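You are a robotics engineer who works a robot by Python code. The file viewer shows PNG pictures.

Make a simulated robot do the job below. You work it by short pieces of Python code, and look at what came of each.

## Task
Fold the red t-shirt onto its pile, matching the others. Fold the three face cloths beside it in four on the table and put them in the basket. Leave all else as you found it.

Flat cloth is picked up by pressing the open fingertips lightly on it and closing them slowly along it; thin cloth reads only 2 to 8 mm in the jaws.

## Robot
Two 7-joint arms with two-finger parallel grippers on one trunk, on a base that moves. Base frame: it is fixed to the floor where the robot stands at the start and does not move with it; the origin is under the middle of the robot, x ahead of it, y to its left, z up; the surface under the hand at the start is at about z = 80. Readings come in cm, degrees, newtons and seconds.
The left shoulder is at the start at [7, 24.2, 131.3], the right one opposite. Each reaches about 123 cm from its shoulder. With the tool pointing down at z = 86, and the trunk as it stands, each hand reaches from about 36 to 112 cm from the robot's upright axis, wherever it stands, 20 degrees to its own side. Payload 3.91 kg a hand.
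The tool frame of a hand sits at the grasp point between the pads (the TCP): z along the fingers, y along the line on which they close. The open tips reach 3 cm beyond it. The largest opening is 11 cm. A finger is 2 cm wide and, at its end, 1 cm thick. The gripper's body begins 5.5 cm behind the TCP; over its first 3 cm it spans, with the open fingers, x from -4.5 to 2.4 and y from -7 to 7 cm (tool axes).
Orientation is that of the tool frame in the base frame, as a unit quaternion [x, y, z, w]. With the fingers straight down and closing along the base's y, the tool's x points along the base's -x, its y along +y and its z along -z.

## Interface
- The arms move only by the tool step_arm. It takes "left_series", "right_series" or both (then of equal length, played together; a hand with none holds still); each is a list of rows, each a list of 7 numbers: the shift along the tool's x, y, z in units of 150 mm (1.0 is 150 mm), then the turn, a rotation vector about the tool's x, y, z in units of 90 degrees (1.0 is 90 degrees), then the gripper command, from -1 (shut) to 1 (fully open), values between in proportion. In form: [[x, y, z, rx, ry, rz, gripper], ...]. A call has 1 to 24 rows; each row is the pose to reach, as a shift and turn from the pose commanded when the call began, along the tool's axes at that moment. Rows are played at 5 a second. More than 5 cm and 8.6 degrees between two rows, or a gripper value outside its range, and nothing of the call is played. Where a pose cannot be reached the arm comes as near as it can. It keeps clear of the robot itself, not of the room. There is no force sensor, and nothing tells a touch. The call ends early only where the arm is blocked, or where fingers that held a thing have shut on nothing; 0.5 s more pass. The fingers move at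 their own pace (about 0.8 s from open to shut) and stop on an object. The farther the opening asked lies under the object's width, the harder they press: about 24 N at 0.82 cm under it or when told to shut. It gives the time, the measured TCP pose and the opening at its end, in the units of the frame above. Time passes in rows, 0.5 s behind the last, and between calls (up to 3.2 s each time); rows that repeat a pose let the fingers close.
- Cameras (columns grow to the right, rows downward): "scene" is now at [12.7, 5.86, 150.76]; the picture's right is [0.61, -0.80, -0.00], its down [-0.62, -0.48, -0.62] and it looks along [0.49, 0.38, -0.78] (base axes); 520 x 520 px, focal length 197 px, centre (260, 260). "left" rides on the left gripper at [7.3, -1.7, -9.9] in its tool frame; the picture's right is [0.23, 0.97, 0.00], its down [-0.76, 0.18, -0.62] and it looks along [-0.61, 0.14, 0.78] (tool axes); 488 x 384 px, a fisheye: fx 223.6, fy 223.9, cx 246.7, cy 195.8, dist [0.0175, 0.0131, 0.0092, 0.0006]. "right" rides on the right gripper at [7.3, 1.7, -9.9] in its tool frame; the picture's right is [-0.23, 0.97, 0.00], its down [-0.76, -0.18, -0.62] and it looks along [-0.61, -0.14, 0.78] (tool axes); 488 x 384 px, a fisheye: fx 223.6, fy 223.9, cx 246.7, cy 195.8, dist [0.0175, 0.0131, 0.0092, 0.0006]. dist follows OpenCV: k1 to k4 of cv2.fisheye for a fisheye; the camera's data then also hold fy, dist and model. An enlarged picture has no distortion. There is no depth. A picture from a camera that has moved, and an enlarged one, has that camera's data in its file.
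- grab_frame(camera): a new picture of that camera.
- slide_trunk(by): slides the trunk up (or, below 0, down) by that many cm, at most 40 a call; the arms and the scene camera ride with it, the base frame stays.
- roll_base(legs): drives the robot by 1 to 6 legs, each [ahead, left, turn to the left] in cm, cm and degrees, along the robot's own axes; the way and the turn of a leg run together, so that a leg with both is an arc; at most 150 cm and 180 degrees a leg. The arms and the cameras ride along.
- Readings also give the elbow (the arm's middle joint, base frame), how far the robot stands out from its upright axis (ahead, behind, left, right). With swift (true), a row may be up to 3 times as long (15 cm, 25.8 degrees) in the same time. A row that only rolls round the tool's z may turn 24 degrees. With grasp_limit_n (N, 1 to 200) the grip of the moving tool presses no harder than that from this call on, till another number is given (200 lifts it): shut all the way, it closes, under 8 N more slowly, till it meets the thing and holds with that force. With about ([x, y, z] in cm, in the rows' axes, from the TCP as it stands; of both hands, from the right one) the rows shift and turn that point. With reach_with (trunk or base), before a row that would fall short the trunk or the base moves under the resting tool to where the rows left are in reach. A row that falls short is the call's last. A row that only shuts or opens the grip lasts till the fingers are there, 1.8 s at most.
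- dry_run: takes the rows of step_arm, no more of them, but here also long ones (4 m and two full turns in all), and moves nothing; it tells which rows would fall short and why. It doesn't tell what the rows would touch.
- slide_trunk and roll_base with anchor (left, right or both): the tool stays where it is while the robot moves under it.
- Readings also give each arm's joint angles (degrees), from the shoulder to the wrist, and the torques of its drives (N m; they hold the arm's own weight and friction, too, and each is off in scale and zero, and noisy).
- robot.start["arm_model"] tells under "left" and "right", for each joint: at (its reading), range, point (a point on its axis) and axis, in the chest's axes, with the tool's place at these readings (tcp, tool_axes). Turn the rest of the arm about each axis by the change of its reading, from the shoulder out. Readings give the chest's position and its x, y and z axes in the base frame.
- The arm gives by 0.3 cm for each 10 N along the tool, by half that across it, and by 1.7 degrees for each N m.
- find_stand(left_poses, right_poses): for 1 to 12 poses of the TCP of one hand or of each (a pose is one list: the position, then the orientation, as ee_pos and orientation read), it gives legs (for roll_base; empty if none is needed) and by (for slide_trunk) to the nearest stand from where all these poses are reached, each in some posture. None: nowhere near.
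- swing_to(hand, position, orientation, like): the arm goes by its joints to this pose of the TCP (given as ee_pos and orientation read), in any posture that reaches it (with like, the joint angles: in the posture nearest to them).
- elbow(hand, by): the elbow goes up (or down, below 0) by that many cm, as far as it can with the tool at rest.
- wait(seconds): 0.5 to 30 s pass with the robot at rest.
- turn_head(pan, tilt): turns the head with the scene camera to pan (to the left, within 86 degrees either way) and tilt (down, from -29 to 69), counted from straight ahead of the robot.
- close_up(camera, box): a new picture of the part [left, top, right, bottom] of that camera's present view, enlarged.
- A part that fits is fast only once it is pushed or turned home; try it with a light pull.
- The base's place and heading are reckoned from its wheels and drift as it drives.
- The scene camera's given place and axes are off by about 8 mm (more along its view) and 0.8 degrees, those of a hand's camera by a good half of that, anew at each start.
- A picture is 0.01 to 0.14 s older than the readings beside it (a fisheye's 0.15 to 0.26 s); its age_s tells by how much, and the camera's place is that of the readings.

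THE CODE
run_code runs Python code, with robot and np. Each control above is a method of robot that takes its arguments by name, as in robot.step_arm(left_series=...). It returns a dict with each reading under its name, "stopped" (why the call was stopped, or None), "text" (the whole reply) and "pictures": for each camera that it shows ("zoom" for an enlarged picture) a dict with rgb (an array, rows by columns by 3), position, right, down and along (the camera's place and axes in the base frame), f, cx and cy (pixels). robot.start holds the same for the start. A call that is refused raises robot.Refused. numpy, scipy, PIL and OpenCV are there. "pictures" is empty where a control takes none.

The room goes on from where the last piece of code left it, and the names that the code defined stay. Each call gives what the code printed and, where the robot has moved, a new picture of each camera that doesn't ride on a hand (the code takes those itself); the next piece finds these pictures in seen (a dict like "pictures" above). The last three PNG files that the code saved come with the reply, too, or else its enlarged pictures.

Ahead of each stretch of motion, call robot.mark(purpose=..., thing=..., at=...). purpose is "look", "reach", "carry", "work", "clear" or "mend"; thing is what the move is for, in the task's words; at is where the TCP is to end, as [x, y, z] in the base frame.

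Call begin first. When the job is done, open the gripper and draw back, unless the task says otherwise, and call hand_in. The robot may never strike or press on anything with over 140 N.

Request:
begin()

```text
The code runs in /workdir/runs/start0.
clock: 0.0
left_ee_pos: [47.11, 49.49, 96.26]
left_orientation: [0.0, 1.0, 0.001, -0.002]
left_finger_gap: 11.0
left_joint angles: [-29.8, 79.9, 14.0, 132.5, 72.0, -84.4, 39.6]
left_joint torques: [12.73, 31.97, 13.52, 0.87, 0.41, -0.33, -0.14]
left_elbow: [5.8, 77.6, 122.0]
right_ee_pos: [87.38, 15.25, 97.72]
right_orientation: [0.0, 1.0, -0.001, -0.002]
right_finger_gap: 11.0
right_joint angles: [47.7, -12.3, -28.4, 69.7, 14.7, -116.2, 34.7]
right_joint torques: [54.45, -11.03, 2.4, 13.12, 0.62, 0.48, 0.22]
right_elbow: [48.0, -11.0, 98.5]
trunk travel left (down, up): [-75.8, 18.2]
robot x, y, heading: [0.11, -0.22, -0.1]
stands out: [94.0, 27.0, 88.0, 32.0]
chest position: [0.99, 0.74, 131.24]
chest axes: [[1.0, 0.0, -0.0075], [0.0, 1.0, -0.0056], [0.0075, 0.0056, 1.0]]
head pan, tilt: [37.3, 51.0]
at 0 s; pictures: scene
```

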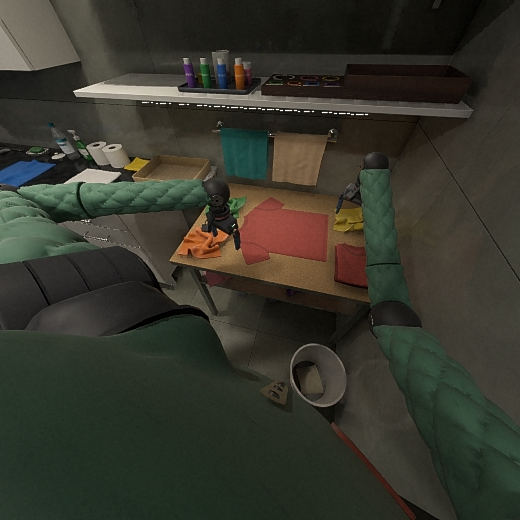

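```python
from PIL import Image
print(robot.start.keys())
for k,v in robot.start.items():
    if k not in('pictures',): print(k, v)
p=robot.start['pictures']['scene']
print({k:v for k,v in p.items() if k!='rgb'})
z=robot.close_up(camera='scene',box=[130,130,400,330])
print(z['text'])
pp=z['pictures']['zoom']; print(pp['rgb'].shape,{k:v for k,v in pp.items() if k!='rgb'})
Image.fromarray(pp['rgb']).save('z0.png')
l=robot.grab_frame(camera='left'); r=robot.grab_frame(camera='right')
Image.fromarray(l['pictures']['left']['rgb']).save('l.png')
Image.fromarray(r['pictures']['right']['rgb']).save('r.png')
print({k:v for k,v in l['pictures']['left'].items() if k!='rgb'})
```

```text
dict_keys(['stopped', 'text', 'clock', 'left_ee_pos', 'left_orientation', 'left_finger_gap', 'left_joint angles', 'left_joint torques', 'left_elbow', 'right_ee_pos', 'right_orientation', 'right_finger_gap', 'right_joint angles', 'right_joint torques', 'right_elbow', 'trunk travel left (down, up)', 'robot x, y, heading', 'stands out', 'chest position', 'chest axes', 'head pan, tilt', 'pictures', 'arm_model'])
stopped None
text clock: 0.0
left_ee_pos: [47.11, 49.49, 96.26]
left_orientation: [0.0, 1.0, 0.001, -0.002]
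left_finger_gap: 11.0
left_joint angles: [-29.8, 79.9, 14.0, 132.5, 72.0, -84.4, 39.6]
left_joint torques: [12.73, 31.97, 13.52, 0.87, 0.41, -0.33, -0.14]
left_elbow: [5.8, 77.6, 122.0]
right_ee_pos: [87.38, 15.25, 97.72]
right_orientation: [0.0, 1.0, -0.001, -0.002]
right_finger_gap: 11.0
right_joint angles: [47.7, -12.3, -28.4, 69.7, 14.7, -116.2, 34.7]
right_joint torques: [54.45, -11.03, 2.4, 13.12, 0.62, 0.48, 0.22]
right_elbow: [48.0, -11.0, 98.5]
trunk travel left (down, up): [-75.8, 18.2]
robot x, y, heading: [0.11, -0.22, -0.1]
stands out: [94.0, 27.0, 88.0, 32.0]
chest position: [0.99, 0.74, 131.24]
chest axes: [[1.0, 0.0, -0.0075], [0.0, 1.0, -0.0056], [0.0075, 0.0056, 1.0]]
head pan, tilt: [37.3, 51.0]
clock 0.0
left_ee_pos [47.11, 49.49, 96.26]
left_orientation [0.0, 1.0, 0.001, -0.002]
left_finger_gap 11.0
left_joint angles [-29.8, 79.9, 14.0, 132.5, 72.0, -84.4, 39.6]
left_joint torques [12.73, 31.97, 13.52, 0.87, 0.41, -0.33, -0.14]
left_elbow [5.8, 77.6, 122.0]
right_ee_pos [87.38, 15.25, 97.72]
right_orientation [0.0, 1.0, -0.001, -0.002]
right_finger_gap 11.0
right_joint angles [47.7, -12.3, -28.4, 69.7, 14.7, -116.2, 34.7]
right_joint torques [54.45, -11.03, 2.4, 13.12, 0.62, 0.48, 0.22]
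right_elbow [48.0, -11.0, 98.5]
trunk travel left (down, up) [-75.8, 18.2]
robot x, y, heading [0.11, -0.22, -0.1]
stands out [94.0, 27.0, 88.0, 32.0]
chest position [0.99, 0.74, 131.24]
chest axes [[1.0, 0.0, -0.0075], [0.0, 1.0, -0.0056], [0.0075, 0.0056, 1.0]]
head pan, tilt [37.3, 51.0]
arm_model {'left': {'at': [-29.78, 79.85, 14.01, 132.51, 72.04, -84.37, 39.6], 'range': [[-66.0, 170.0], [-23.0, 147.0], [-147.0, 147.0], [2.0, 144.0], [-164.0, 164.0], [-115.0, 115.0], [-172.0, 172.0]], 'point': [[6.01, 14.85, 0.2], [6.01, 23.51, 0.25], [4.61, 39.49, -2.15], [4.91, 76.95, -8.74], [19.35, 69.65, -11.37], [45.42, 48.15, -14.68], [45.49, 48.23, -20.18]], 'axis': [[0.0, -1.0, -0.0056], [0.8717, 0.0028, -0.4901], [0.0864, -0.9852, 0.148], [-0.2571, -0.1656, -0.9521], [-0.7679, 0.6331, 0.0973], [-0.6374, -0.7703, -0.0177], [-0.0119, -0.0131, 0.9998]], 'slides': [False, False, False, False, False, False, False], 'tcp': [45.65, 48.4, -33.67], 'tool_axes': [[-0.9999, 0.0001, -0.0119], [0.0, 0.9999, 0.0131], [0.0119, 0.0131, -0.9998]]}, 'right': {'at': [47.73, -12.33, -28.4, 69.69, 14.68, -116.21, 34.75], 'range': [[-66.0, 170.0], [-23.0, 147.0], [-147.0, 147.0], [2.0, 144.0], [-164.0, 164.0], [-115.0, 115.0], [-172.0, 172.0]], 'point': [[6.01, -16.33, 0.03], [6.01, -24.99, -0.02], [17.82, -21.47, -10.57], [47.27, -11.53, -32.5], [60.84, -3.26, -28.43], [85.68, 13.96, -12.99], [85.74, 14.02, -18.49]], 'axis': [[0.0, -1.0, -0.0056], [-0.667, 0.0042, -0.7451], [0.7279, 0.2173, -0.6504], [0.4573, -0.8606, 0.2243], [0.7318, 0.5074, 0.4549], [0.5704, -0.8214, -0.0014], [0.0114, 0.0096, -0.9999]], 'slides': [False, False, False, False, False, False, False], 'tcp': [85.9, 14.15, -31.99], 'tool_axes': [[-0.9999, -0.0005, -0.0114], [-0.0006, 1.0, 0.0096], [0.0114, 0.0096, -0.9999]]}}
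{'position': array([ 12.7 ,   5.86, 150.76]), 'right': array([ 6.066e-01, -7.950e-01, -1.000e-04]), 'down': array([-0.6229, -0.4752, -0.6214]), 'along': array([ 0.494 ,  0.377 , -0.7835]), 'f': 196.9, 'cx': 260.0, 'cy': 260.0, 'age_s': 0.095}
1.93 times; it has an f, cx and cy of its own
(520, 520, 3) {'position': array([ 12.7 ,   5.86, 150.76]), 'right': array([ 6.066e-01, -7.950e-01, -1.000e-04]), 'down': array([-0.6229, -0.4752, -0.6214]), 'along': array([ 0.494 ,  0.377 , -0.7835]), 'f': 379.1, 'cx': 250.4, 'cy': 317.8, 'age_s': 0.095}
{'position': array([ 39.83,  47.8 , 106.15]), 'right': array([-0.2262,  0.9741,  0.0021]), 'down': array([0.7643, 0.1761, 0.6204]), 'along': array([ 0.604 ,  0.1418, -0.7843]), 'f': 223.6, 'cx': 246.7, 'cy': 195.8, 'fy': 223.9, 'dist': array([0.0175, 0.0131, 0.0092, 0.0006]), 'model': 'fisheye', 'age_s': 0.237}
at 0 s; pictures: z0.png, l.png, r.png
```

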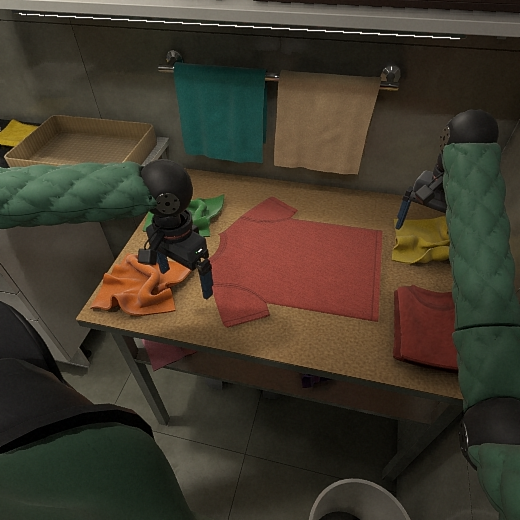

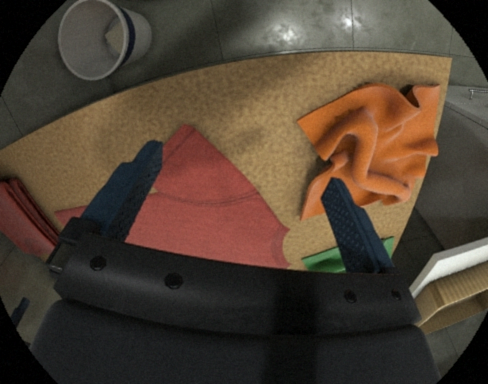

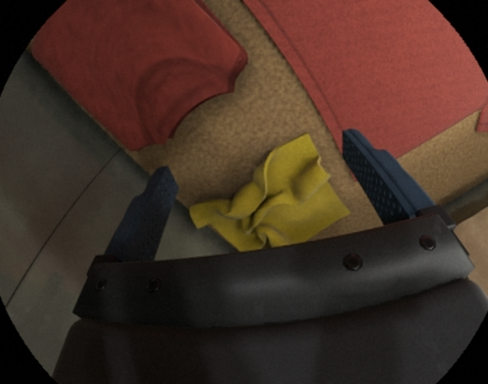

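```python
import cv2
from scipy.spatial.transform import Rotation as Rot
def proj(p,P):
    P=np.asarray(P,float); d=P-p['position']
    x=d@p['right']; y=d@p['down']; z=d@p['along']
    if p.get('model')=='fisheye':
        r=np.hypot(x,y)+1e-9; th=np.arctan2(r,z); k=p['dist']
        td=th*(1+k[0]*th**2+k[1]*th**4+k[2]*th**6+k[3]*th**8)
        return np.stack([p['cx']+p['f']*td*x/r, p['cy']+p['fy']*td*y/r],-1)
    z=np.where(z>1e-3,z,1e-3)
    return np.stack([p['cx']+p['f']*x/z,p['cy']+p['f']*y/z],-1)
def ray(p,u,v):
    if p.get('model')=='fisheye':
        a=(u-p['cx'])/p['f']; b=(v-p['cy'])/p['fy']; td=np.hypot(a,b)+1e-9; k=p['dist']; th=td
        for i in range(20): th=td/(1+k[0]*th**2+k[1]*th**4+k[2]*th**6+k[3]*th**8)
        d=np.sin(th)*(a/td*p['right']+b/td*p['down'])+np.cos(th)*p['along']
    else:
        d=(u-p['cx'])/p['f']*p['right']+(v-p['cy'])/p['f']*p['down']+p['along']
    return d/np.linalg.norm(d)
def hit(p,u,v,z=80):
    d=ray(p,u,v); t=(z-p['position'][2])/d[2]; return p['position']+t*d
def tri(obs):
    A=np.zeros((3,3)); b=np.zeros(3)
    for p,u,v in obs:
        d=ray(p,u,v); M=np.eye(3)-np.outer(d,d); A+=M; b+=M@p['position']
    X=np.linalg.solve(A,b)
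    return X,[np.round(proj(p,X)-[u,v],1) for p,u,v in obs]
def ortho(p,x0,x1,y0,y1,z=80,s=8,grid=10,name=None):
    # up = +x, left = +y
    H=int((x1-x0)*s); W=int((y1-y0)*s)
    X=x1-(np.arange(H)+.5)/s; Y=y1-(np.arange(W)+.5)/s
    P=np.stack([np.repeat(X[:,None],W,1),np.repeat(Y[None],H,0),np.full((H,W),z)],-1)
    uv=proj(p,P).astype(np.float32)
    im=cv2.remap(p['rgb'],uv[...,0],uv[...,1],cv2.INTER_CUBIC)
    if grid:
        for x in np.arange(np.ceil(x0/grid)*grid,x1,grid):
            r=int((x1-x)*s); im[r:r+1]=im[r:r+1]//2+100; cv2.putText(im,'%d'%x,(2,r-2),0,.4,(255,255,0),1)
        for y in np.arange(np.ceil(y0/grid)*grid,y1,grid):
            c=int((y1-y)*s); im[:,c:c+1]=im[:,c:c+1]//2+100; cv2.putText(im,'%d'%y,(c+2,12),0,.4,(255,255,0),1)
    if name: Image.fromarray(im).save(name)
    return im
S0=robot.start['pictures']['scene']; Z0=pp; L0=l['pictures']['left']; R0=r['pictures']['right']
ortho(Z0,20,120,-20,100,name='a.png');ortho(L0,20,120,-20,100,name='b.png');ortho(R0,20,120,-20,100,name='c.png')
```

```text
at 0 s; pictures: a.png, b.png, c.png
```

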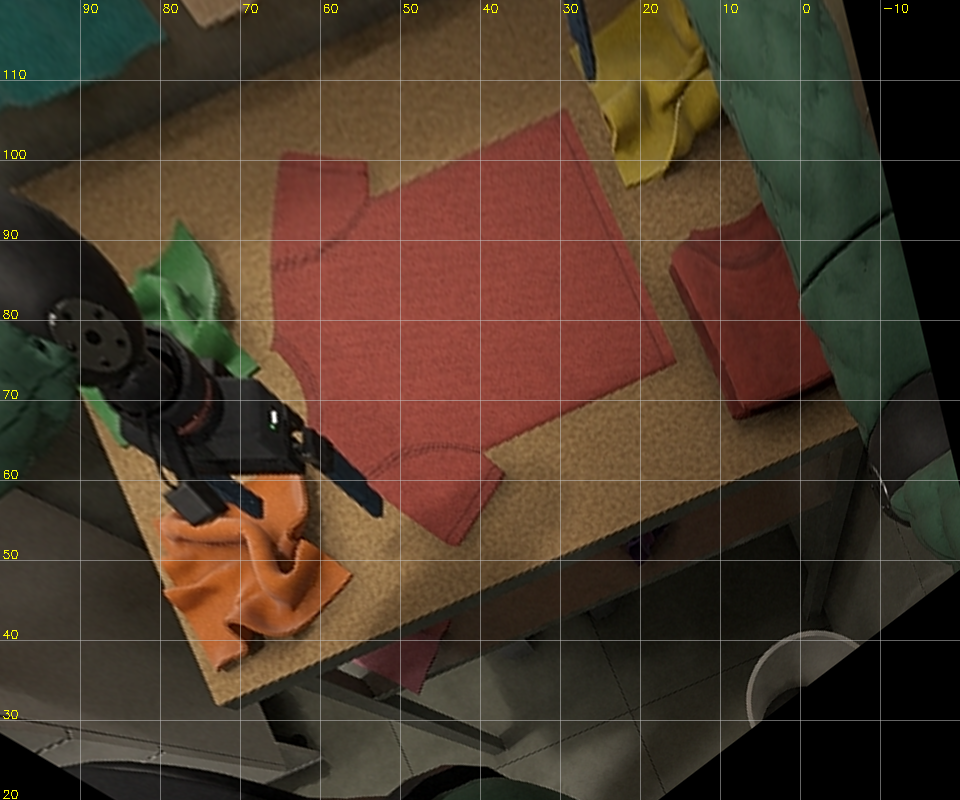

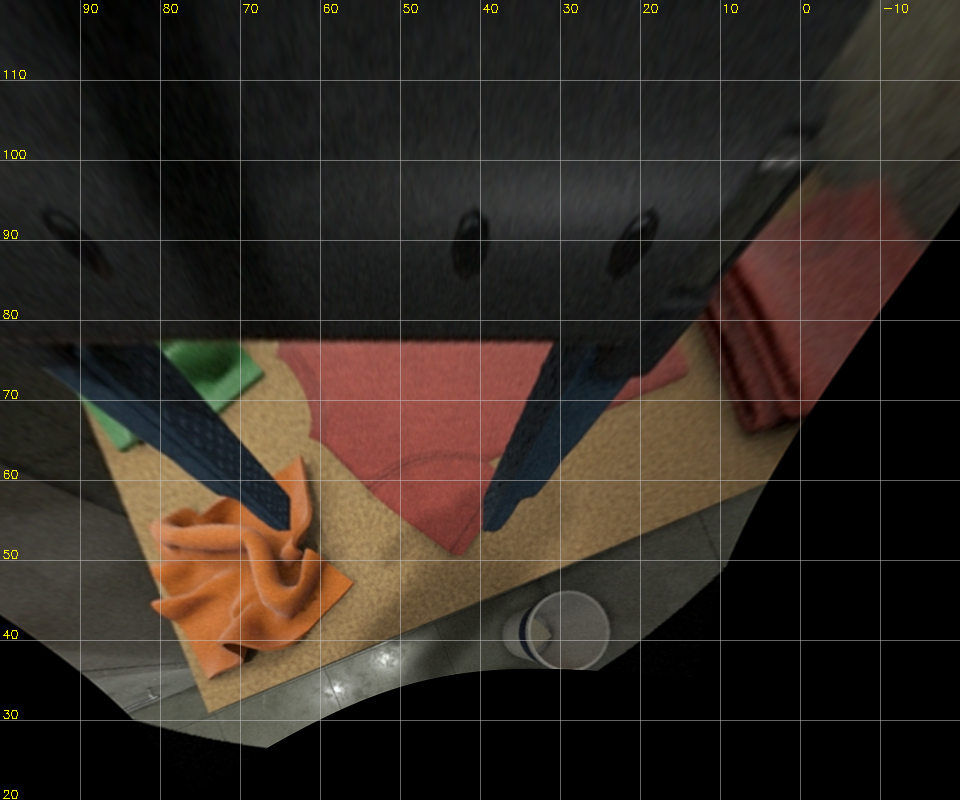

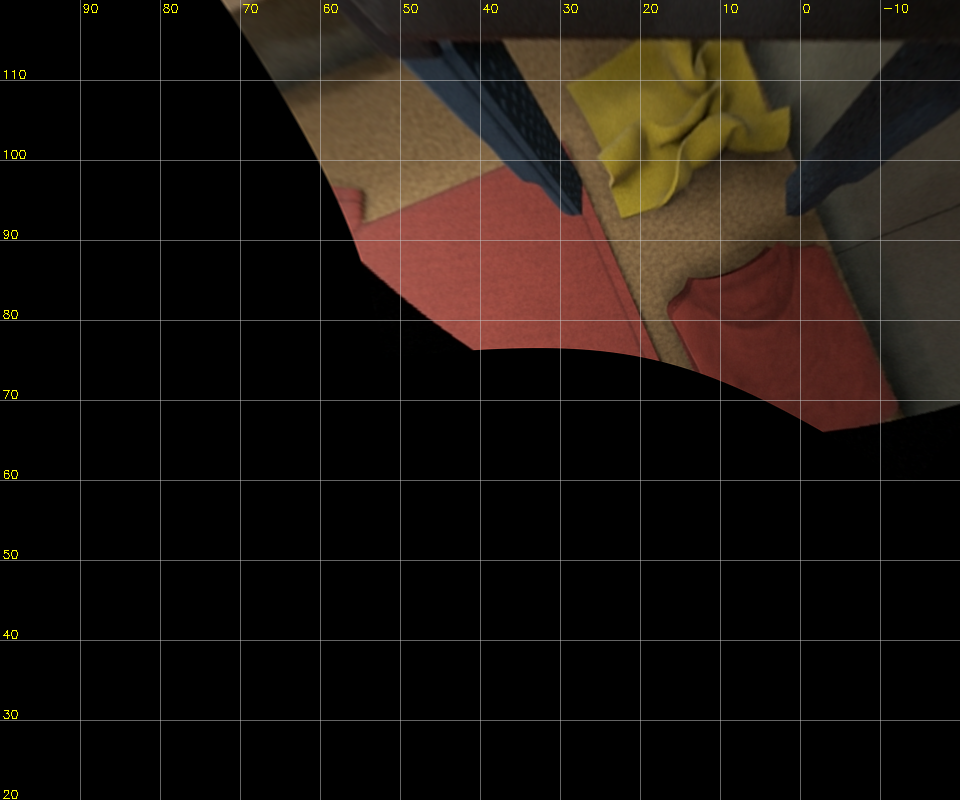

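```python
def zoom(cam,box,name=None):
    z=robot.close_up(camera=cam,box=list(box))['pictures']['zoom']
    if name: Image.fromarray(z['rgb']).save(name)
    return z
Zp=zoom('scene',[310,220,400,310],'a.png')
Zr=zoom('right',[20,0,270,200],'b.png')
Zl=zoom('left',[0,150,130,280],'c.png')
print(Zr['rgb'].shape,{k:v for k,v in Zr.items() if k!='rgb'})
```

```text
(488, 488, 3) {'position': array([ 80.1 ,  16.96, 107.66]), 'right': array([ 0.2276,  0.9738, -0.003 ]), 'down': array([ 0.7644, -0.1767,  0.62  ]), 'along': array([ 0.6032, -0.1435, -0.7845]), 'f': 213.8, 'cx': 458.4, 'cy': 458.4, 'age_s': 0.179}
at 0 s; pictures: a.png, b.png, c.png
```

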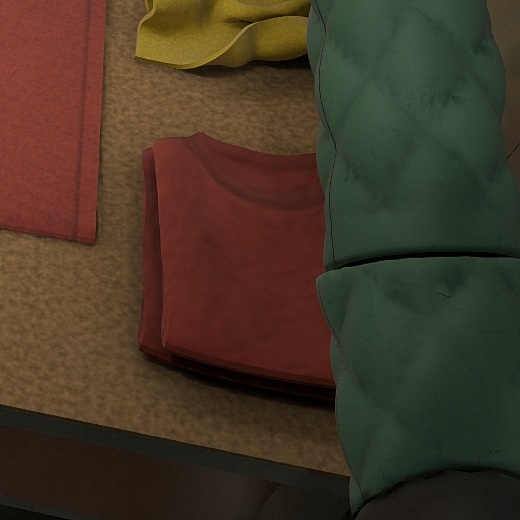

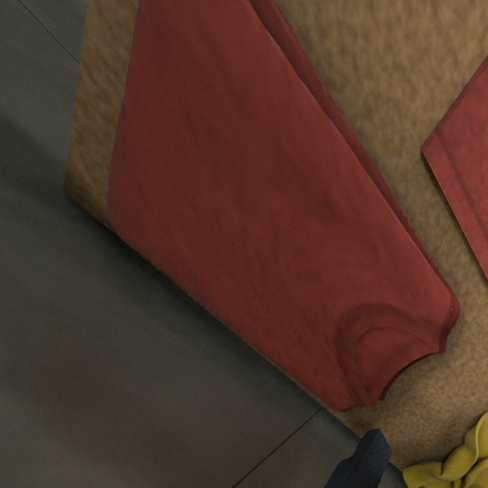

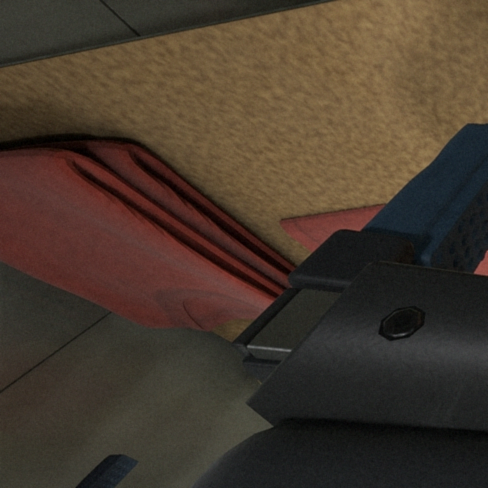

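```python
Zb=zoom('scene',[110,130,240,260],'a.png')
Zs=zoom('scene',[220,180,340,300],'b.png')
Zf=zoom('scene',[180,260,480,520],'c.png')
```

```text
at 0 s; pictures: a.png, b.png, c.png
```

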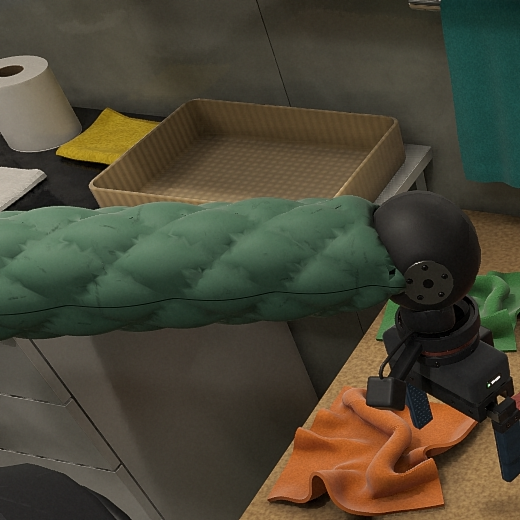

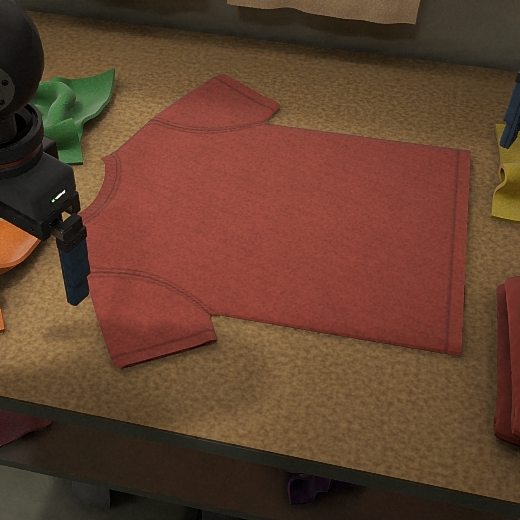

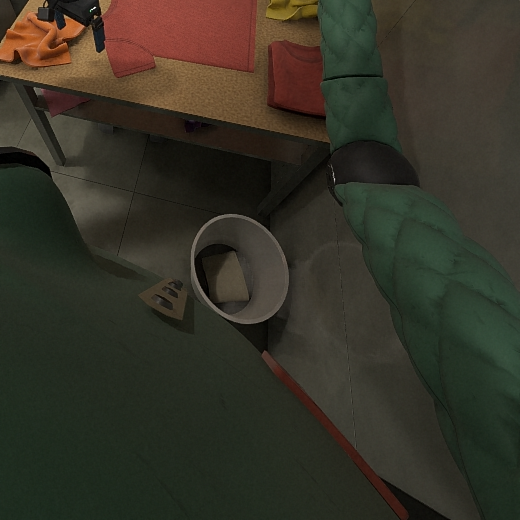

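```python
Zl1=zoom('left',[130,90,320,280],'a.png')
Zl2=zoom('left',[280,40,470,230],'b.png')
Zr1=zoom('right',[170,60,400,290],'c.png')
```

```text
at 0 s; pictures: a.png, b.png, c.png
```

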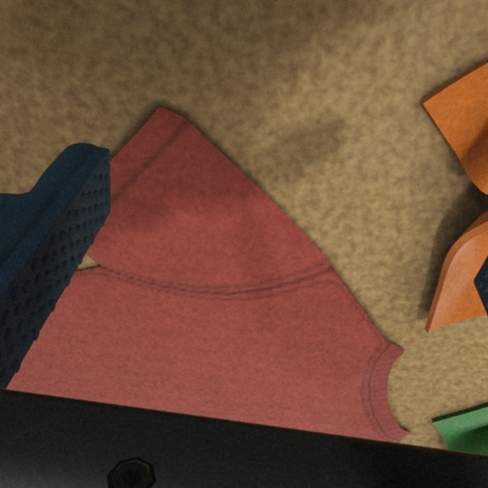

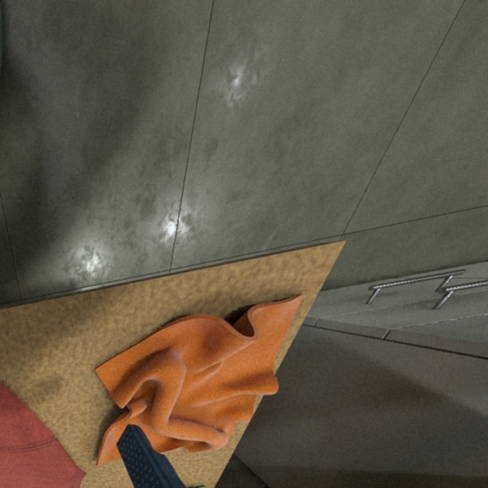

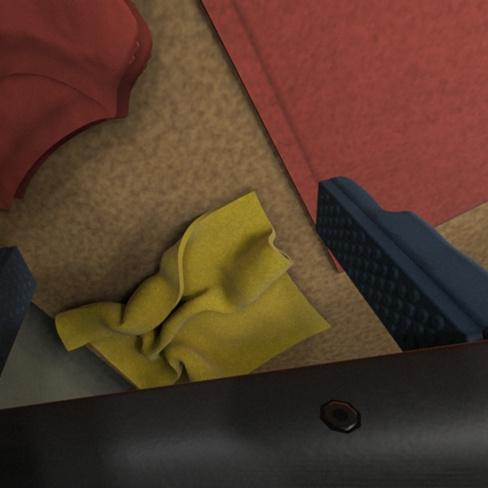

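```python
from scipy.optimize import least_squares
pts={'hemN':[('s',Zs,462,354),('r',Zr,422,149),('l',Zl,281,220)],
'hemF':[('s',Zs,471,151),('r',Zr1,338,272)],
'slN':[('s',Zs,118,368),('l',Zl1,161,106)],
'pitN':[('s',Zs,213,314),('l',Zl1,101,265)],
'yel':[('s',Zp,135,58),('r',Zr1,254,190)],
'ora':[('s',Zb,444,505),('l',Zl1,422,102)],
'tc':[('s',Z0,77,321),('l',Zl2,346,240)],
'colF':[('s',Zs,102,158),('l',Zl1,410,432)],
}
for k,o in pts.items():
    X,e=tri([(p,u,v) for c,p,u,v in o]); print(k,X.round(1),e,[hit(p,u,v).round(1) for c,p,u,v in o])
def adj(p,w,t):
    # corrections in the camera's own axes
    M=np.stack([p['right'],p['down'],p['along']],1); M2=M@Rot.from_rotvec(np.radians(w)).as_matrix()
    q=dict(p); q['right'],q['down'],q['along']=M2.T; q['position']=p['position']+M@t; return q
keys=list(pts)
def res(x):
    c={'s':x[0:6],'l':x[6:12],'r':x[12:18]}; zt=x[18]; R=[]
    for i,k in enumerate(keys):
        X=np.array([x[19+2*i],x[20+2*i],zt+(0 if k=='tc' else .25)])
        for cam,p,u,v in pts[k]:
            R+=list((proj(adj(p,c[cam][:3],c[cam][3:]),X)-[u,v])/2.)
    R+=list(x[0:3]/.5)+list(x[3:6]/[.5,.5,.8])+list(x[6:9]/.3)+list(x[9:12]/.3)+list(x[12:15]/.3)+list(x[15:18]/.3)
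    return np.array(R)
x0=np.r_[np.zeros(18),80,np.concatenate([hit(*pts[k][1][1:])[:2] for k in keys])]
so=least_squares(res,x0); x=so.x; print(x[:18].reshape(3,6).round(2),x[18],so.cost)
print(np.sqrt(np.diag(np.linalg.inv(so.jac.T@so.jac)))[18])
for i,k in enumerate(keys): print(k,x[19+2*i:21+2*i].round(1))
print(so.fun.round(1))
```

```text
hemN [72.1 15.6 81.7] [array([-11.1,   5.3]), array([-5.7, 11.4]), array([-5.9,  8.6])] [array([74.9, 15.2, 80. ]), array([71.2, 16.1, 80. ]), array([73. , 14.4, 80. ])]
hemF [96.7 26.4 87.2] [array([0.7, 1.1]), array([2.3, 0.7])] [array([106.4,  28.9,  80. ]), array([102.4,  29.5,  80. ])]
slN [50.7 42.4 80.6] [array([-3. ,  3.2]), array([-2.8,  8.5])] [array([51.6, 42.8, 80. ]), array([50.5, 42.4, 80. ])]
pitN [62.9 39.  80. ] [array([-1.8,  4.7]), array([-0.4,  8.1])] [array([63.6, 39.2, 80. ]), array([62.2, 39. , 80. ])]
yel [90.4 20.9 85.1] [array([-4.9, -2.9]), array([-7.5,  1.3])] [array([96.4, 21.6, 80. ]), array([92.8, 22.4, 80. ])]
ora [47.4 55.5 80.5] [array([-3.5,  1.4]), array([-6.3,  6.4])] [array([48.1, 55.7, 80. ]), array([47.2, 55.9, 80. ])]
tc [31.5 71.6 81.4] [array([-1.8, -2.4]), array([-10. ,  -1.9])] [array([31.7, 71.9, 80. ]), array([30.9, 73.9, 80. ])]
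colF [77.3 66.8 78.8] [array([0.4, 0.9]), array([0.8, 1.2])] [array([76.3, 65.9, 80. ]), array([75.5, 65.8, 80. ])]
[[-0.23 -0.66  0.83 -0.27  0.04  0.86]
 [-0.1   0.04 -0.21  0.07 -0.03 -0.09]
 [-0.09 -0.02 -0.04 -0.13  0.14  0.04]] 81.0140942796335 6.185506814301102
0.3494937206546652
hemN [71.7 15.9]
hemF [101.7  28.8]
slN [50.  42.7]
pitN [61.3 39.4]
yel [92.3 22. ]
ora [46.7 55.6]
tc [31.1 72.8]
colF [73.9 65.2]
[-0.3  0.6 -0.2  0.1  0.2  0.4 -0.   0.4  0.1  0.2  0.8 -0.   0.4 -0.2
 -0.8 -0.1 -0.5  0.4 -0.  -0.2 -0.1 -0.1  0.5 -0.3  0.2 -0.2 -0.5 -1.1
 -0.3 -0.3 -0.1  0.2 -0.   0.2 -0.5 -1.3  1.7 -0.5  0.1  1.1 -0.3  0.1
 -0.7  0.2 -0.1 -0.3 -0.3 -0.1 -0.1 -0.4  0.5  0.1]
at 0 s; pictures: none, as the robot has not moved
```

```python
CAL={'scene':x[0:6].copy(),'left':x[6:12].copy(),'right':x[12:18].copy()}
def cal(p,c): return adj(p,CAL[c][:3],CAL[c][3:])
ZT=80.8
s0=cal(S0,'scene'); z0=cal(Z0,'scene'); zs=cal(Zs,'scene'); zp=cal(Zp,'scene'); zb=cal(Zb,'scene'); zf=cal(Zf,'scene'); zr=cal(Zr,'right')
a=hit(z0,77,321,ZT); b=hit(zp,348,475,ZT); c=hit(zr,63,190,ZT)
print(a,b,c,np.degrees(np.arctan2(*(b-a)[[1,0]]))+90,np.degrees(np.arctan2(*(c-a)[[1,0]]))+90)
th=np.radians(23.4); O=a.copy(); O[2]=0
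def T(P):
    d=np.asarray(P)-O; return np.array([d[0]*np.cos(th)+d[1]*np.sin(th),-d[0]*np.sin(th)+d[1]*np.cos(th),d[2]]).round(1)
print('robot',T([0,0,0]),'right corner',T(c),'back-left',T(hit(zb,467,209,ZT)), 'back',T(hit(zs,520,69,ZT)))
for n,(u,v) in dict(hemN=(462,354),hemF=(471,151),slN1=(118,368),slN2=(217,340),pitN=(213,314),pitF=(266,123),slF2=(281,107),slF1=(221,73),colF=(102,158),shF=(153,119)).items(): print(n,T(hit(zs,u,v,ZT)))
print('colN',T(hit(cal(Zl1,'left'),405,351,ZT)),'shN',T(hit(cal(Zl1,'left'),334,265,ZT)))
for z in (83,84,85): print('pile',z,[T(hit(zp,u,v,z)) for u,v in [(153,140),(162,347),(199,132)]],[T(hit(zr,u,v,z)) for u,v in [(456,297),(336,410),(108,225),(442,351),(379,402)]])
print('wall foot',[T(hit(zf,u,v,0)) for u,v in [(270,220),(267,350),(400,480)]])
for z in (25,30,35): print('bin',z,[T(hit(zf,u,v,z)) for u,v in [(191,270),(289,275),(235,213),(245,323)]])
print('leg',T(hit(zf,62,165,0)),T(hit(zf,262,216,0)))
for z in (95,98,101): print('basket',z,[T(hit(zb,u,v,z)) for u,v in [(90,186),(191,99),(399,119)]])
print('counter foot',T(hit(z0,88,372,0)),T(hit(z0,0,345,0)))
for z in (125,130,135): print('shelf',z,[T(hit(s0,u,v,z)) for u,v in [(73,92),(472,110),(125,74),(445,72)]])
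```

```text
[30.920611   72.30173141 80.8       ] [64.13597829 -5.70820201 80.8       ] [ 66.80570405 -13.01061128  80.8       ] 23.063519994796323 22.81317519943734
robot [-57.1 -54.1   0. ] right corner [ -0.9 -92.5  80.8] back-left [67.9 -2.8 80.8] back [ 67.6 -74.1  80.8]
hemN [ 15.6 -68.1  80.8]
hemF [ 48.4 -68.1  80.8]
slN1 [  6.  -34.4  80.8]
slN2 [ 11.8 -43.5  80.8]
pitN [ 15.2 -42.3  80.8]
pitF [ 48.5 -42.2  80.8]
slF2 [ 52.3 -43.6  80.8]
slF1 [ 58.1 -34.3  80.8]
colF [ 37.2 -23.4  80.8]
shF [ 46.2 -27.7  80.8]
colN [ 26.7 -23.4  80.8] shN [ 17.7 -27.5  80.8]
pile 83 [array([ 25. , -71.7,  83. ]), array([  5.3, -72.4,  83. ]), array([ 26.7, -75.2,  83. ])] [array([ 23.5, -71.1,  83. ]), array([ 23.5, -90. ,  83. ]), array([  3.4, -90.6,  83. ]), array([ 26.2, -75. ,  83. ]), array([ 26.1, -84.8,  83. ])]
pile 84 [array([ 24. , -71.4,  84. ]), array([  4.6, -72.1,  84. ]), array([ 25.7, -74.9,  84. ])] [array([ 23.5, -71.1,  84. ]), array([ 23.5, -89.2,  84. ]), array([  4.2, -89.8,  84. ]), array([ 26.1, -74.8,  84. ]), array([ 25.9, -84.2,  84. ])]
pile 85 [array([ 23. , -71.1,  85. ]), array([  3.9, -71.8,  85. ]), array([ 24.7, -74.6,  85. ])] [array([ 23.4, -71.1,  85. ]), array([ 23.5, -88.4,  85. ]), array([  5. , -88.9,  85. ]), array([ 26. , -74.7,  85. ]), array([ 25.8, -83.7,  85. ])]
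wall foot [array([  6.6, -94.3,   0. ]), array([-36.2, -93.6,   0. ]), array([ -56.7, -130.6,    0. ])]
bin 25 [array([-22.8, -63.3,  25. ]), array([-17. , -93.4,  25. ]), array([ -2.1, -75.7,  25. ]), array([-32.6, -80.6,  25. ])]
bin 30 [array([-23.6, -62.9,  30. ]), array([-18. , -91.8,  30. ]), array([ -3.7, -74.8,  30. ]), array([-33. , -79.5,  30. ])]
bin 35 [array([-24.4, -62.5,  35. ]), array([-19. , -90.2,  35. ]), array([ -5.3, -73.9,  35. ]), array([-33.4, -78.4,  35. ])]
leg [ 9.  -1.6  0. ] [  7.4 -91.1   0. ]
basket 95 [array([40. , 39.5, 95. ]), array([66.4, 40.3, 95. ]), array([66.7,  5.4, 95. ])]
basket 98 [array([35.5, 34.5, 98. ]), array([60.5, 35.2, 98. ]), array([60.8,  2.2, 98. ])]
basket 101 [array([ 31. ,  29.4, 101. ]), array([ 54.6,  30.1, 101. ]), array([ 54.8,  -1. , 101. ])]
counter foot [24.2 42.1  0. ] [28.1 91.4  0. ]
shelf 125 [array([ 63.9,  74.6, 125. ]), array([  64.9, -109.7,  125. ]), array([110.5,  77.8, 125. ]), array([ 140.1, -122.3,  125. ])]
shelf 130 [array([ 42.6,  49.1, 130. ]), array([ 43.5, -98.5, 130. ]), array([ 79.9,  51.6, 130. ]), array([ 103.6, -108.5,  130. ])]
shelf 135 [array([ 21.4,  23.6, 135. ]), array([ 22. , -87.2, 135. ]), array([ 49.4,  25.5, 135. ]), array([ 67.2, -94.8, 135. ])]
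at 0 s; pictures: none, as the robot has not moved
```

```python
th=np.radians(23.0)
Zsh1=zoom('scene',[50,30,190,170],'a.png')
Zsh2=zoom('scene',[350,30,490,170],'b.png')
Zsh3=zoom('scene',[190,40,350,200],'c.png')
AM=robot.start['arm_model']
def fk(h,q,st):
    m=AM[h]; R=np.eye(3); t=np.zeros(3); P=[]
    for i in range(7):
        p=np.array(m['point'][i]); a=np.array(m['axis'][i]); a=a/np.linalg.norm(a)
        P.append(R@p+t)
        Ri=Rot.from_rotvec(a*np.radians(q[i]-m['at'][i])).as_matrix()
        t=R@(p-Ri@p)+t; R=R@Ri
    C=np.array(st['chest axes']).T; c=np.array(st['chest position'])
    return C@(R@np.array(m['tcp'])+t)+c, C@R@np.array(m['tool_axes']).T, np.array([C@p+c for p in P])
for h in('left','right'):
    a,b,c=fk(h,robot.start[h+'_joint angles'],robot.start); print(a.round(1),b.round(2),c.round(1))
d=robot.dry_run(right_series=[[0.5,0,0,0,0,0,1]])
print(d)
```

```text
[46.4 49.  97. ] [[-1.    0.    0.  ]
 [ 0.    1.    0.01]
 [-0.    0.01 -1.  ]] [[  7.   15.6 131.3]
 [  7.   24.3 131.3]
 [  5.6  40.2 128.8]
 [  5.9  77.6 122.1]
 [ 20.3  70.3 119.4]
 [ 46.3  48.8 115.9]
 [ 46.3  48.9 110.4]]
[86.6 14.7 98.5] [[-1. -0.  0.]
 [-0.  1.  0.]
 [-0.  0. -1.]] [[  7.  -15.6 131.3]
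 [  7.  -24.3 131.3]
 [ 18.7 -20.8 120.6]
 [ 48.  -11.   98.4]
 [ 61.6  -2.7 102.3]
 [ 86.6  14.6 117.5]
 [ 86.6  14.6 112. ]]
{'stopped': None, 'text': 'every row is in reach', 'every row is in reach': '', 'pictures': {}}
at 0 s; pictures: scene, a.png, b.png, c.png
```

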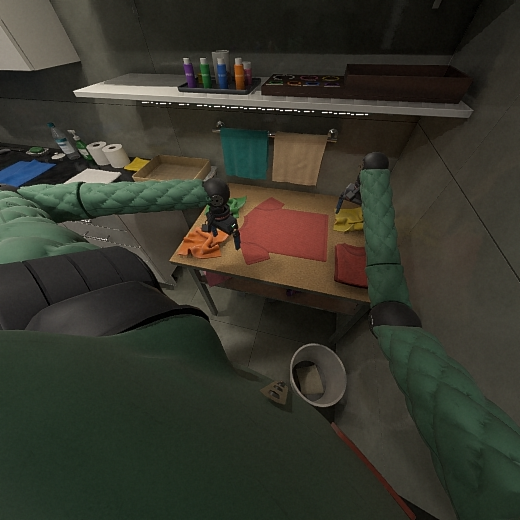

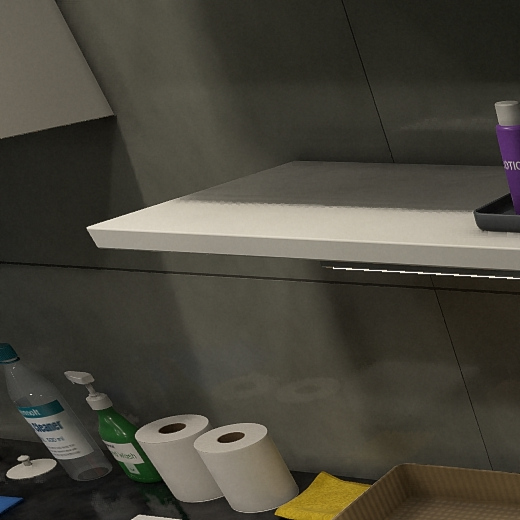

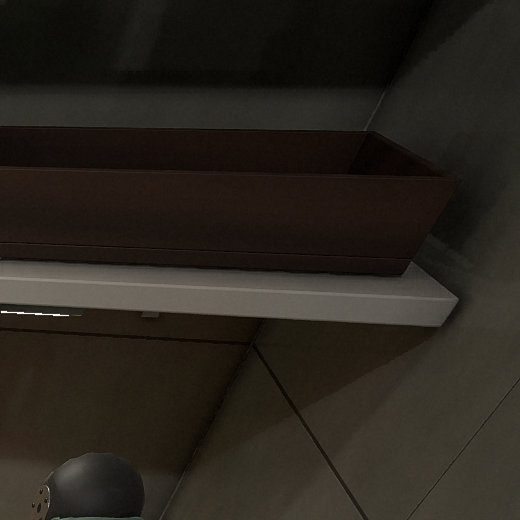

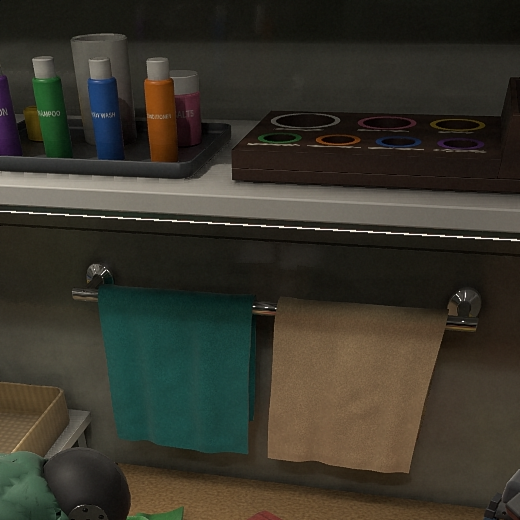

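```python
def W(u,v,z): return np.array([O[0]+u*np.cos(th)-v*np.sin(th),O[1]+u*np.sin(th)+v*np.cos(th),z])
def hitplane(p,a,b,axis,val):
    d=ray(p,a,b); n=np.array([np.cos(th),np.sin(th),0]) if axis=='u' else np.array([-np.sin(th),np.cos(th),0])
    t=(val-(p['position']-O)@n)/(d@n); return p['position']+t*d
s1=cal(Zsh1,'scene'); s2=cal(Zsh2,'scene'); s3=cal(Zsh3,'scene')
print('wall corner',[T(hitplane(s2,a,b,'u',70)) for a,b in [(253,343),(165,510),(385,95)]])
for uu in (68,70,74):
    bl=hitplane(s1,295,161,'u',uu); z=bl[2]; fl=hit(s1,86,228,z); fr=hit(s2,458,298,z)
    print(uu,T(bl),T(fl),T(fr),T(hitplane(s2,441,326,'u',T(fr)[0])))
print('towels',[T(hitplane(s3,a,b,'u',64)) for a,b in [(118,449),(410,473),(72,294),(477,323)]])
```

```text
wall corner [array([ 70. , -95. , 118.9]), array([ 70. , -94.9,  99.3]), array([ 70. , -95.1, 138.9])]
68 [ 68.   39.4 132.2] [ 33.8  38.9 132.2] [ 34.5 -93.6 132.2] [ 34.5 -93.7 130.5]
70 [ 70.   41.1 131.9] [ 35.2  40.6 131.9] [ 35.9 -94.3 131.9] [ 35.9 -94.4 130.1]
74 [ 74.   44.5 131.2] [ 38.   43.9 131.2] [ 38.7 -95.7 131.2] [ 38.7 -95.9 129.4]
towels [array([64. , -4.2, 86. ]), array([ 64. , -58.5,  88. ]), array([ 64. ,  -0.6, 111.8]), array([ 64. , -63.1, 112.1])]
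at 0 s; pictures: none, as the robot has not moved
```

```python
ST=dict(robot.start)
def upd(r):
    for k,v in r.items():
        if k not in('pictures','text'): ST[k]=v
    if r.get('stopped'): print('STOPPED:',r['stopped'])
    return r
robot.mark(purpose='reach',thing='red t-shirt',at=W(0,18,96).tolist())
r=upd(robot.roll_base(legs=[[-1.5,26,5],[2.3,-0.9,18]])); print(r['text'])
robot.mark(purpose='look',thing='red t-shirt and its pile',at=list(ST['right_ee_pos']))
r=upd(robot.turn_head(pan=-8,tilt=48)); print(r['text'])
```

```text
clock: 3.9
left_ee_pos: [23.02, 89.86, 96.26]
left_orientation: [-0.204, 0.979, 0.0, -0.002]
left_finger_gap: 11.0
left_joint angles: [-29.9, 79.7, 14.3, 132.5, 72.1, -84.5, 39.5]
left_joint torques: [12.21, 31.91, 13.32, 1.12, 0.39, -0.33, -0.08]
left_elbow: [-26.1, 99.1, 121.9]
right_ee_pos: [73.62, 74.47, 97.75]
right_orientation: [-0.204, 0.979, -0.002, -0.002]
right_finger_gap: 11.0
right_joint angles: [47.7, -12.3, -28.4, 69.7, 14.7, -116.3, 34.8]
right_joint torques: [53.83, -10.65, 2.57, 13.18, 0.62, 0.38, 0.2]
right_elbow: [48.0, 34.7, 98.5]
trunk travel left (down, up): [-75.8, 18.2]
robot x, y, heading: [-0.62, 25.59, 23.7]
stands out: [94.0, 27.0, 88.0, 32.0]
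chest position: [0.23, 26.72, 131.24]
chest axes: [[0.917, 0.3989, -0.0075], [-0.3989, 0.917, -0.0058], [0.0046, 0.0083, 1.0]]
head pan, tilt: [37.3, 51.0]
clock: 5.5
left_ee_pos: [23.09, 89.85, 96.28]
left_orientation: [-0.204, 0.979, 0.0, -0.002]
left_finger_gap: 11.0
left_joint angles: [-30.0, 79.6, 14.3, 132.5, 72.1, -84.6, 39.4]
left_joint torques: [12.9, 32.34, 13.44, 0.83, 0.46, -0.28, -0.07]
left_elbow: [-26.0, 99.1, 121.9]
right_ee_pos: [73.69, 74.38, 97.74]
right_orientation: [-0.204, 0.979, -0.002, -0.002]
right_finger_gap: 11.0
right_joint angles: [47.7, -12.3, -28.4, 69.7, 14.7, -116.3, 34.8]
right_joint torques: [54.58, -10.87, 2.59, 12.95, 0.65, 0.48, 0.21]
right_elbow: [48.0, 34.7, 98.5]
trunk travel left (down, up): [-75.8, 18.2]
robot x, y, heading: [-0.61, 25.58, 23.7]
stands out: [94.0, 27.0, 88.0, 32.0]
chest position: [0.25, 26.69, 131.24]
chest axes: [[0.9173, 0.3981, -0.0075], [-0.3981, 0.9173, -0.0056], [0.0047, 0.0082, 1.0]]
head pan, tilt: [-8.0, 48.0]
at 5 s; pictures: scene
```

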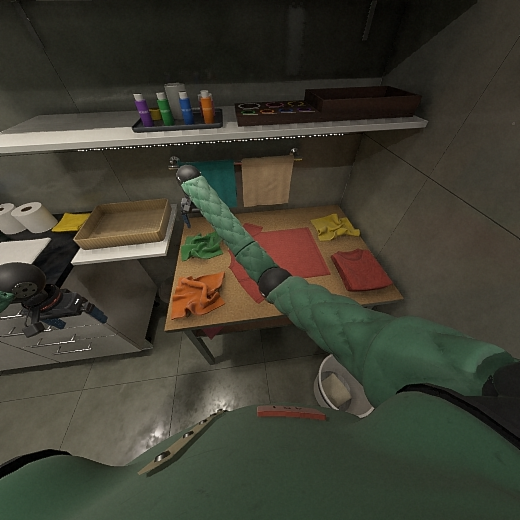

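```python
S1=seen['scene']
A1=zoom('scene',[310,225,410,325],'a.png')
A2=zoom('scene',[60,170,240,350],'b.png')
A3=zoom('scene',[220,190,370,340],'c.png')
L1=robot.grab_frame(camera='left')['pictures']['left']; R1=robot.grab_frame(camera='right')['pictures']['right']
```

```text
at 5 s; pictures: a.png, b.png, c.png
```

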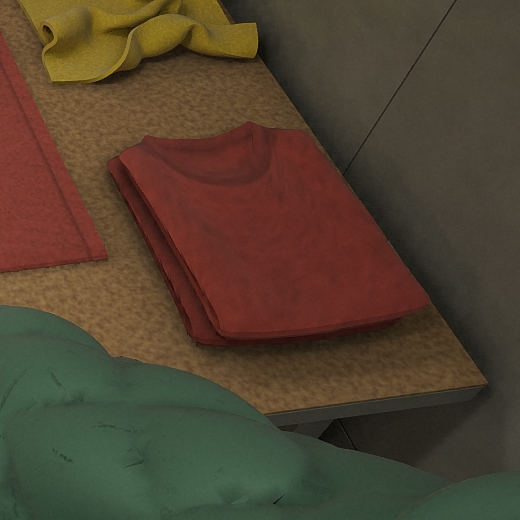

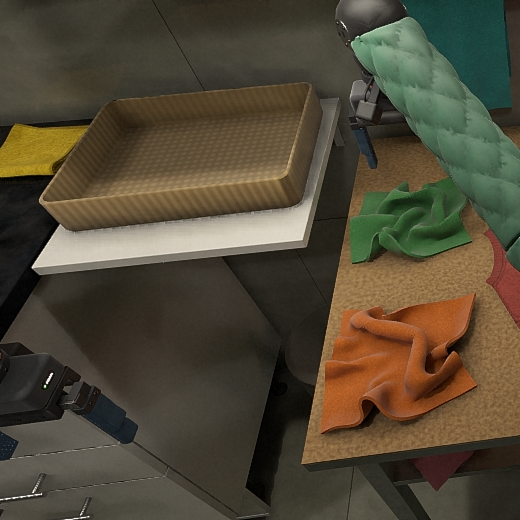

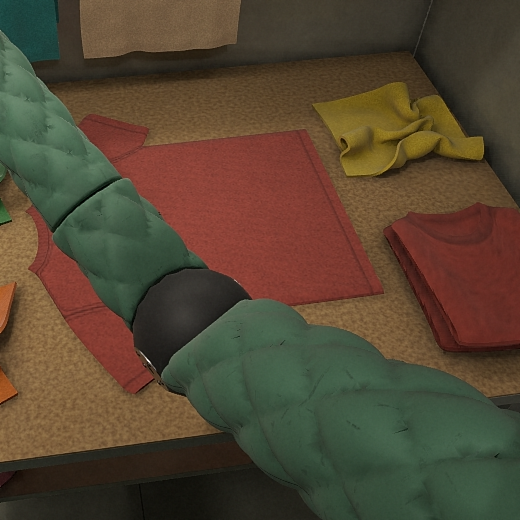

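```python
Image.fromarray(L1['rgb']).resize((976,768),Image.BICUBIC).save('a.png'); Image.fromarray(R1['rgb']).resize((976,768),Image.BICUBIC).save('b.png')
```

```text
at 5 s; pictures: a.png, b.png
```

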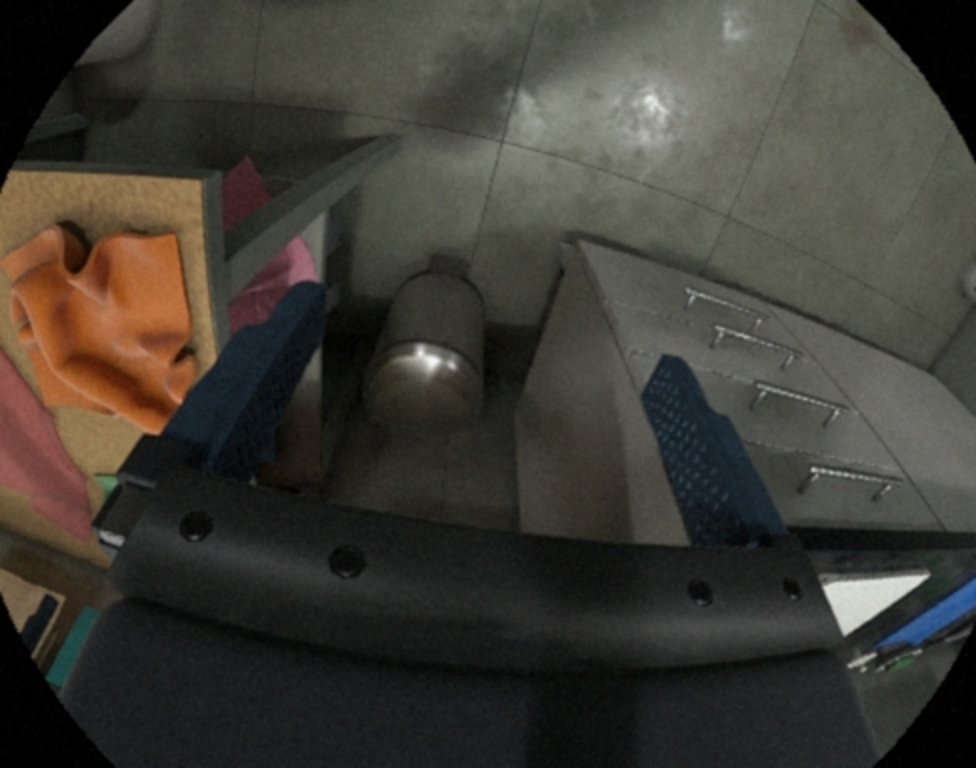

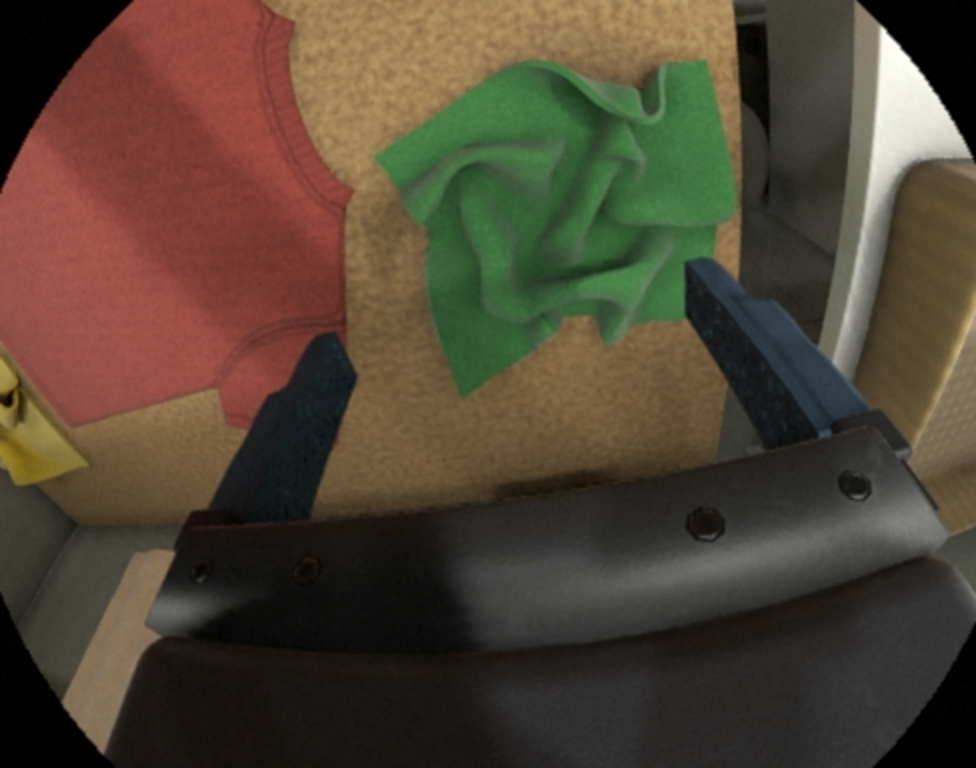

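```python
def h2(a,b): return (a/2-.25,b/2-.25)
pts={'hemN':[('s',0,Zs,462,354),('r',0,Zr,422,149),('l',0,Zl,281,220),('s',1,A1,107,259)],
'hemF':[('s',0,Zs,471,151),('r',0,Zr1,338,272),('s',1,A3,306,130),('r',1,R1,*h2(74,427))],
'slN1':[('s',0,Zs,118,368),('l',0,Zl1,161,106),('s',1,A3,130,393)],
'pitN':[('s',0,Zs,213,314),('l',0,Zl1,101,265)],
'pitF':[('s',0,Zs,266,123),('s',1,A3,143,147),('r',1,R1,*h2(217,388))],
'slF2':[('s',0,Zs,281,107),('s',1,A3,151,129),('r',1,R1,*h2(226,425))],
'slF1':[('s',0,Zs,221,73),('s',1,A3,90,113)],
'slN2':[('s',0,Zs,217,340)],
'yel':[('s',0,Zp,135,58),('r',0,Zr1,254,190),('s',1,A1,51,81)],
'yel2':[('r',0,Zr1,330,326),('s',1,A3,313,104),('r',1,R1,*h2(90,464))],
'ora':[('s',0,Zb,444,505),('l',0,Zl1,422,102),('s',1,A2,477,384)],
'ora2':[('s',0,Zb,268,500),('l',0,Zl2,301,295),('s',1,A2,320,432),('l',1,L1,*h2(177,234))],
'tc':[('s',0,Z0,77,321),('l',0,Zl2,346,240),('s',1,A2,303,464),('l',1,L1,*h2(202,178))],
'tr':[('r',0,Zr,63,190),('s',1,A1,488,383)],
'colF':[('s',0,Zs,102,158),('l',0,Zl1,410,432),('r',1,R1,*h2(354,190)),('s',1,A2,485,234)],
'colN':[('l',0,Zl1,405,351),('s',1,A3,28,268),('r',1,R1,*h2(295,21))],
'g1':[('s',1,A2,471,241),('r',1,R1,*h2(376,158)),('l',0,Zl1,432,421)],
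'g2':[('s',1,A2,352,264),('r',1,R1,*h2(706,60))],
}
keys=list(pts)
def to0(X,o):
    a=np.radians(o[2]); return np.array([np.cos(a)*X[0]-np.sin(a)*X[1]+o[0],np.sin(a)*X[0]+np.cos(a)*X[1]+o[1],X[2]])
def res(x):
    c={'s':x[0:6],'l':x[6:12],'r':x[12:18]}; zt=x[18]; o=x[19:22]; R=[]
    for i,k in enumerate(keys):
        X=np.array([x[22+2*i],x[23+2*i],zt+(0 if k in('tc','tr') else .2)])
        for cam,s,p,u,v in pts[k]:
            R+=list((proj(adj(p,c[cam][:3],c[cam][3:]),X if s else to0(X,o))-[u,v])/(1.0 if p.get('model')=='fisheye' else 1.5))
    R+=list(x[0:3]/.5)+list(x[3:6]/[.5,.5,.8])+list(x[6:9]/.3)+list(x[9:12]/.3)+list(x[12:15]/.3)+list(x[15:18]/.3)+list(o/[1.5,1.5,1.5])
    return np.array(R)
x0=np.r_[np.zeros(18),80.5,0,0,0,np.concatenate([hit(*pts[k][0][2:])[:2] for k in keys])]
so=least_squares(res,x0,loss='soft_l1'); x=so.x; print(x[:18].reshape(3,6).round(2),x[18:22],so.cost)
print(np.sqrt(np.diag(np.linalg.inv(so.jac.T@so.jac)))[18])
PT={k:np.r_[x[22+2*i:24+2*i],x[18]] for i,k in enumerate(keys)}
O=PT['tc'].copy(); O[2]=0; d=PT['tc']-PT['tr']; th=np.arctan2(d[1],d[0])-np.pi/2; print(O,np.degrees(th))
for k in keys: print(k,T(PT[k]))
print(np.abs(so.fun).round(1))
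CAL={'scene':x[0:6].copy(),'left':x[6:12].copy(),'right':x[12:18].copy()}; ZT=x[18]; ODO=x[19:22].copy()
```

```text
[[-0.36 -0.85  0.64  0.28  0.02  0.05]
 [-0.03  0.21 -0.64 -0.12 -0.1  -0.2 ]
 [-0.48 -0.07 -0.21 -0.28  0.33  0.28]] [ 8.08887183e+01 -1.63312633e-01  2.37981445e-02 -9.67421980e-02] 19.909618533735244
0.3272338426839651
[30.77359068 72.60409275  0.        ] 23.205075561248005
hemN [ 15.7 -68.7  80.9]
hemF [ 48.5 -68.4  80.9]
slN1 [  5.9 -35.2  80.9]
pitN [ 15.1 -42.7  80.9]
pitF [ 48.4 -42.3  80.9]
slF2 [ 52.3 -43.9  80.9]
slF1 [ 57.9 -34.6  80.9]
slN2 [ 11.7 -44.1  80.9]
yel [ 37.2 -71.2  80.9]
yel2 [ 54.5 -71.3  80.9]
ora [  7.9 -22.1  80.9]
ora2 [ 3.8 -1.7 80.9]
tc [ 0.   0.  80.9]
tr [  0.  -93.3  80.9]
colF [ 36.9 -23.7  80.9]
colN [ 26.2 -23.7  80.9]
g1 [ 35.5 -21.7  80.9]
g2 [33.3 -2.  80.9]
[0.7 0.3 0.5 0.  0.2 0.1 0.1 1.1 0.1 0.4 0.4 0.2 0.  0.1 1.1 0.3 1.  0.2
 1.  0.2 2.2 0.4 1.3 0.3 0.6 0.2 0.9 0.  0.4 0.5 0.4 0.2 0.8 0.3 0.5 0.2
 0.2 0.5 0.6 0.1 0.7 0.1 0.  0.  0.  0.6 0.  0.1 0.2 1.2 0.5 0.1 0.4 0.8
 0.7 0.4 0.9 0.4 0.2 0.  0.  0.7 0.1 0.1 0.3 0.2 0.5 0.5 1.  0.1 0.5 1.1
 0.  1.  0.5 0.3 1.4 1.1 0.1 0.  0.  0.2 0.2 0.1 0.3 0.8 0.2 0.2 1.  0.1
 0.5 0.6 0.1 0.4 0.7 0.4 0.7 0.  0.1 0.1 0.2 0.2 0.3 0.4 0.2 0.1 0.7 1.7
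 1.3 0.6 0.  0.1 0.1 0.7 2.1 0.4 0.3 0.7 1.6 0.2 0.7 0.9 1.1 0.9 0.1 0.
 0.1]
at 5 s; pictures: none, as the robot has not moved
```

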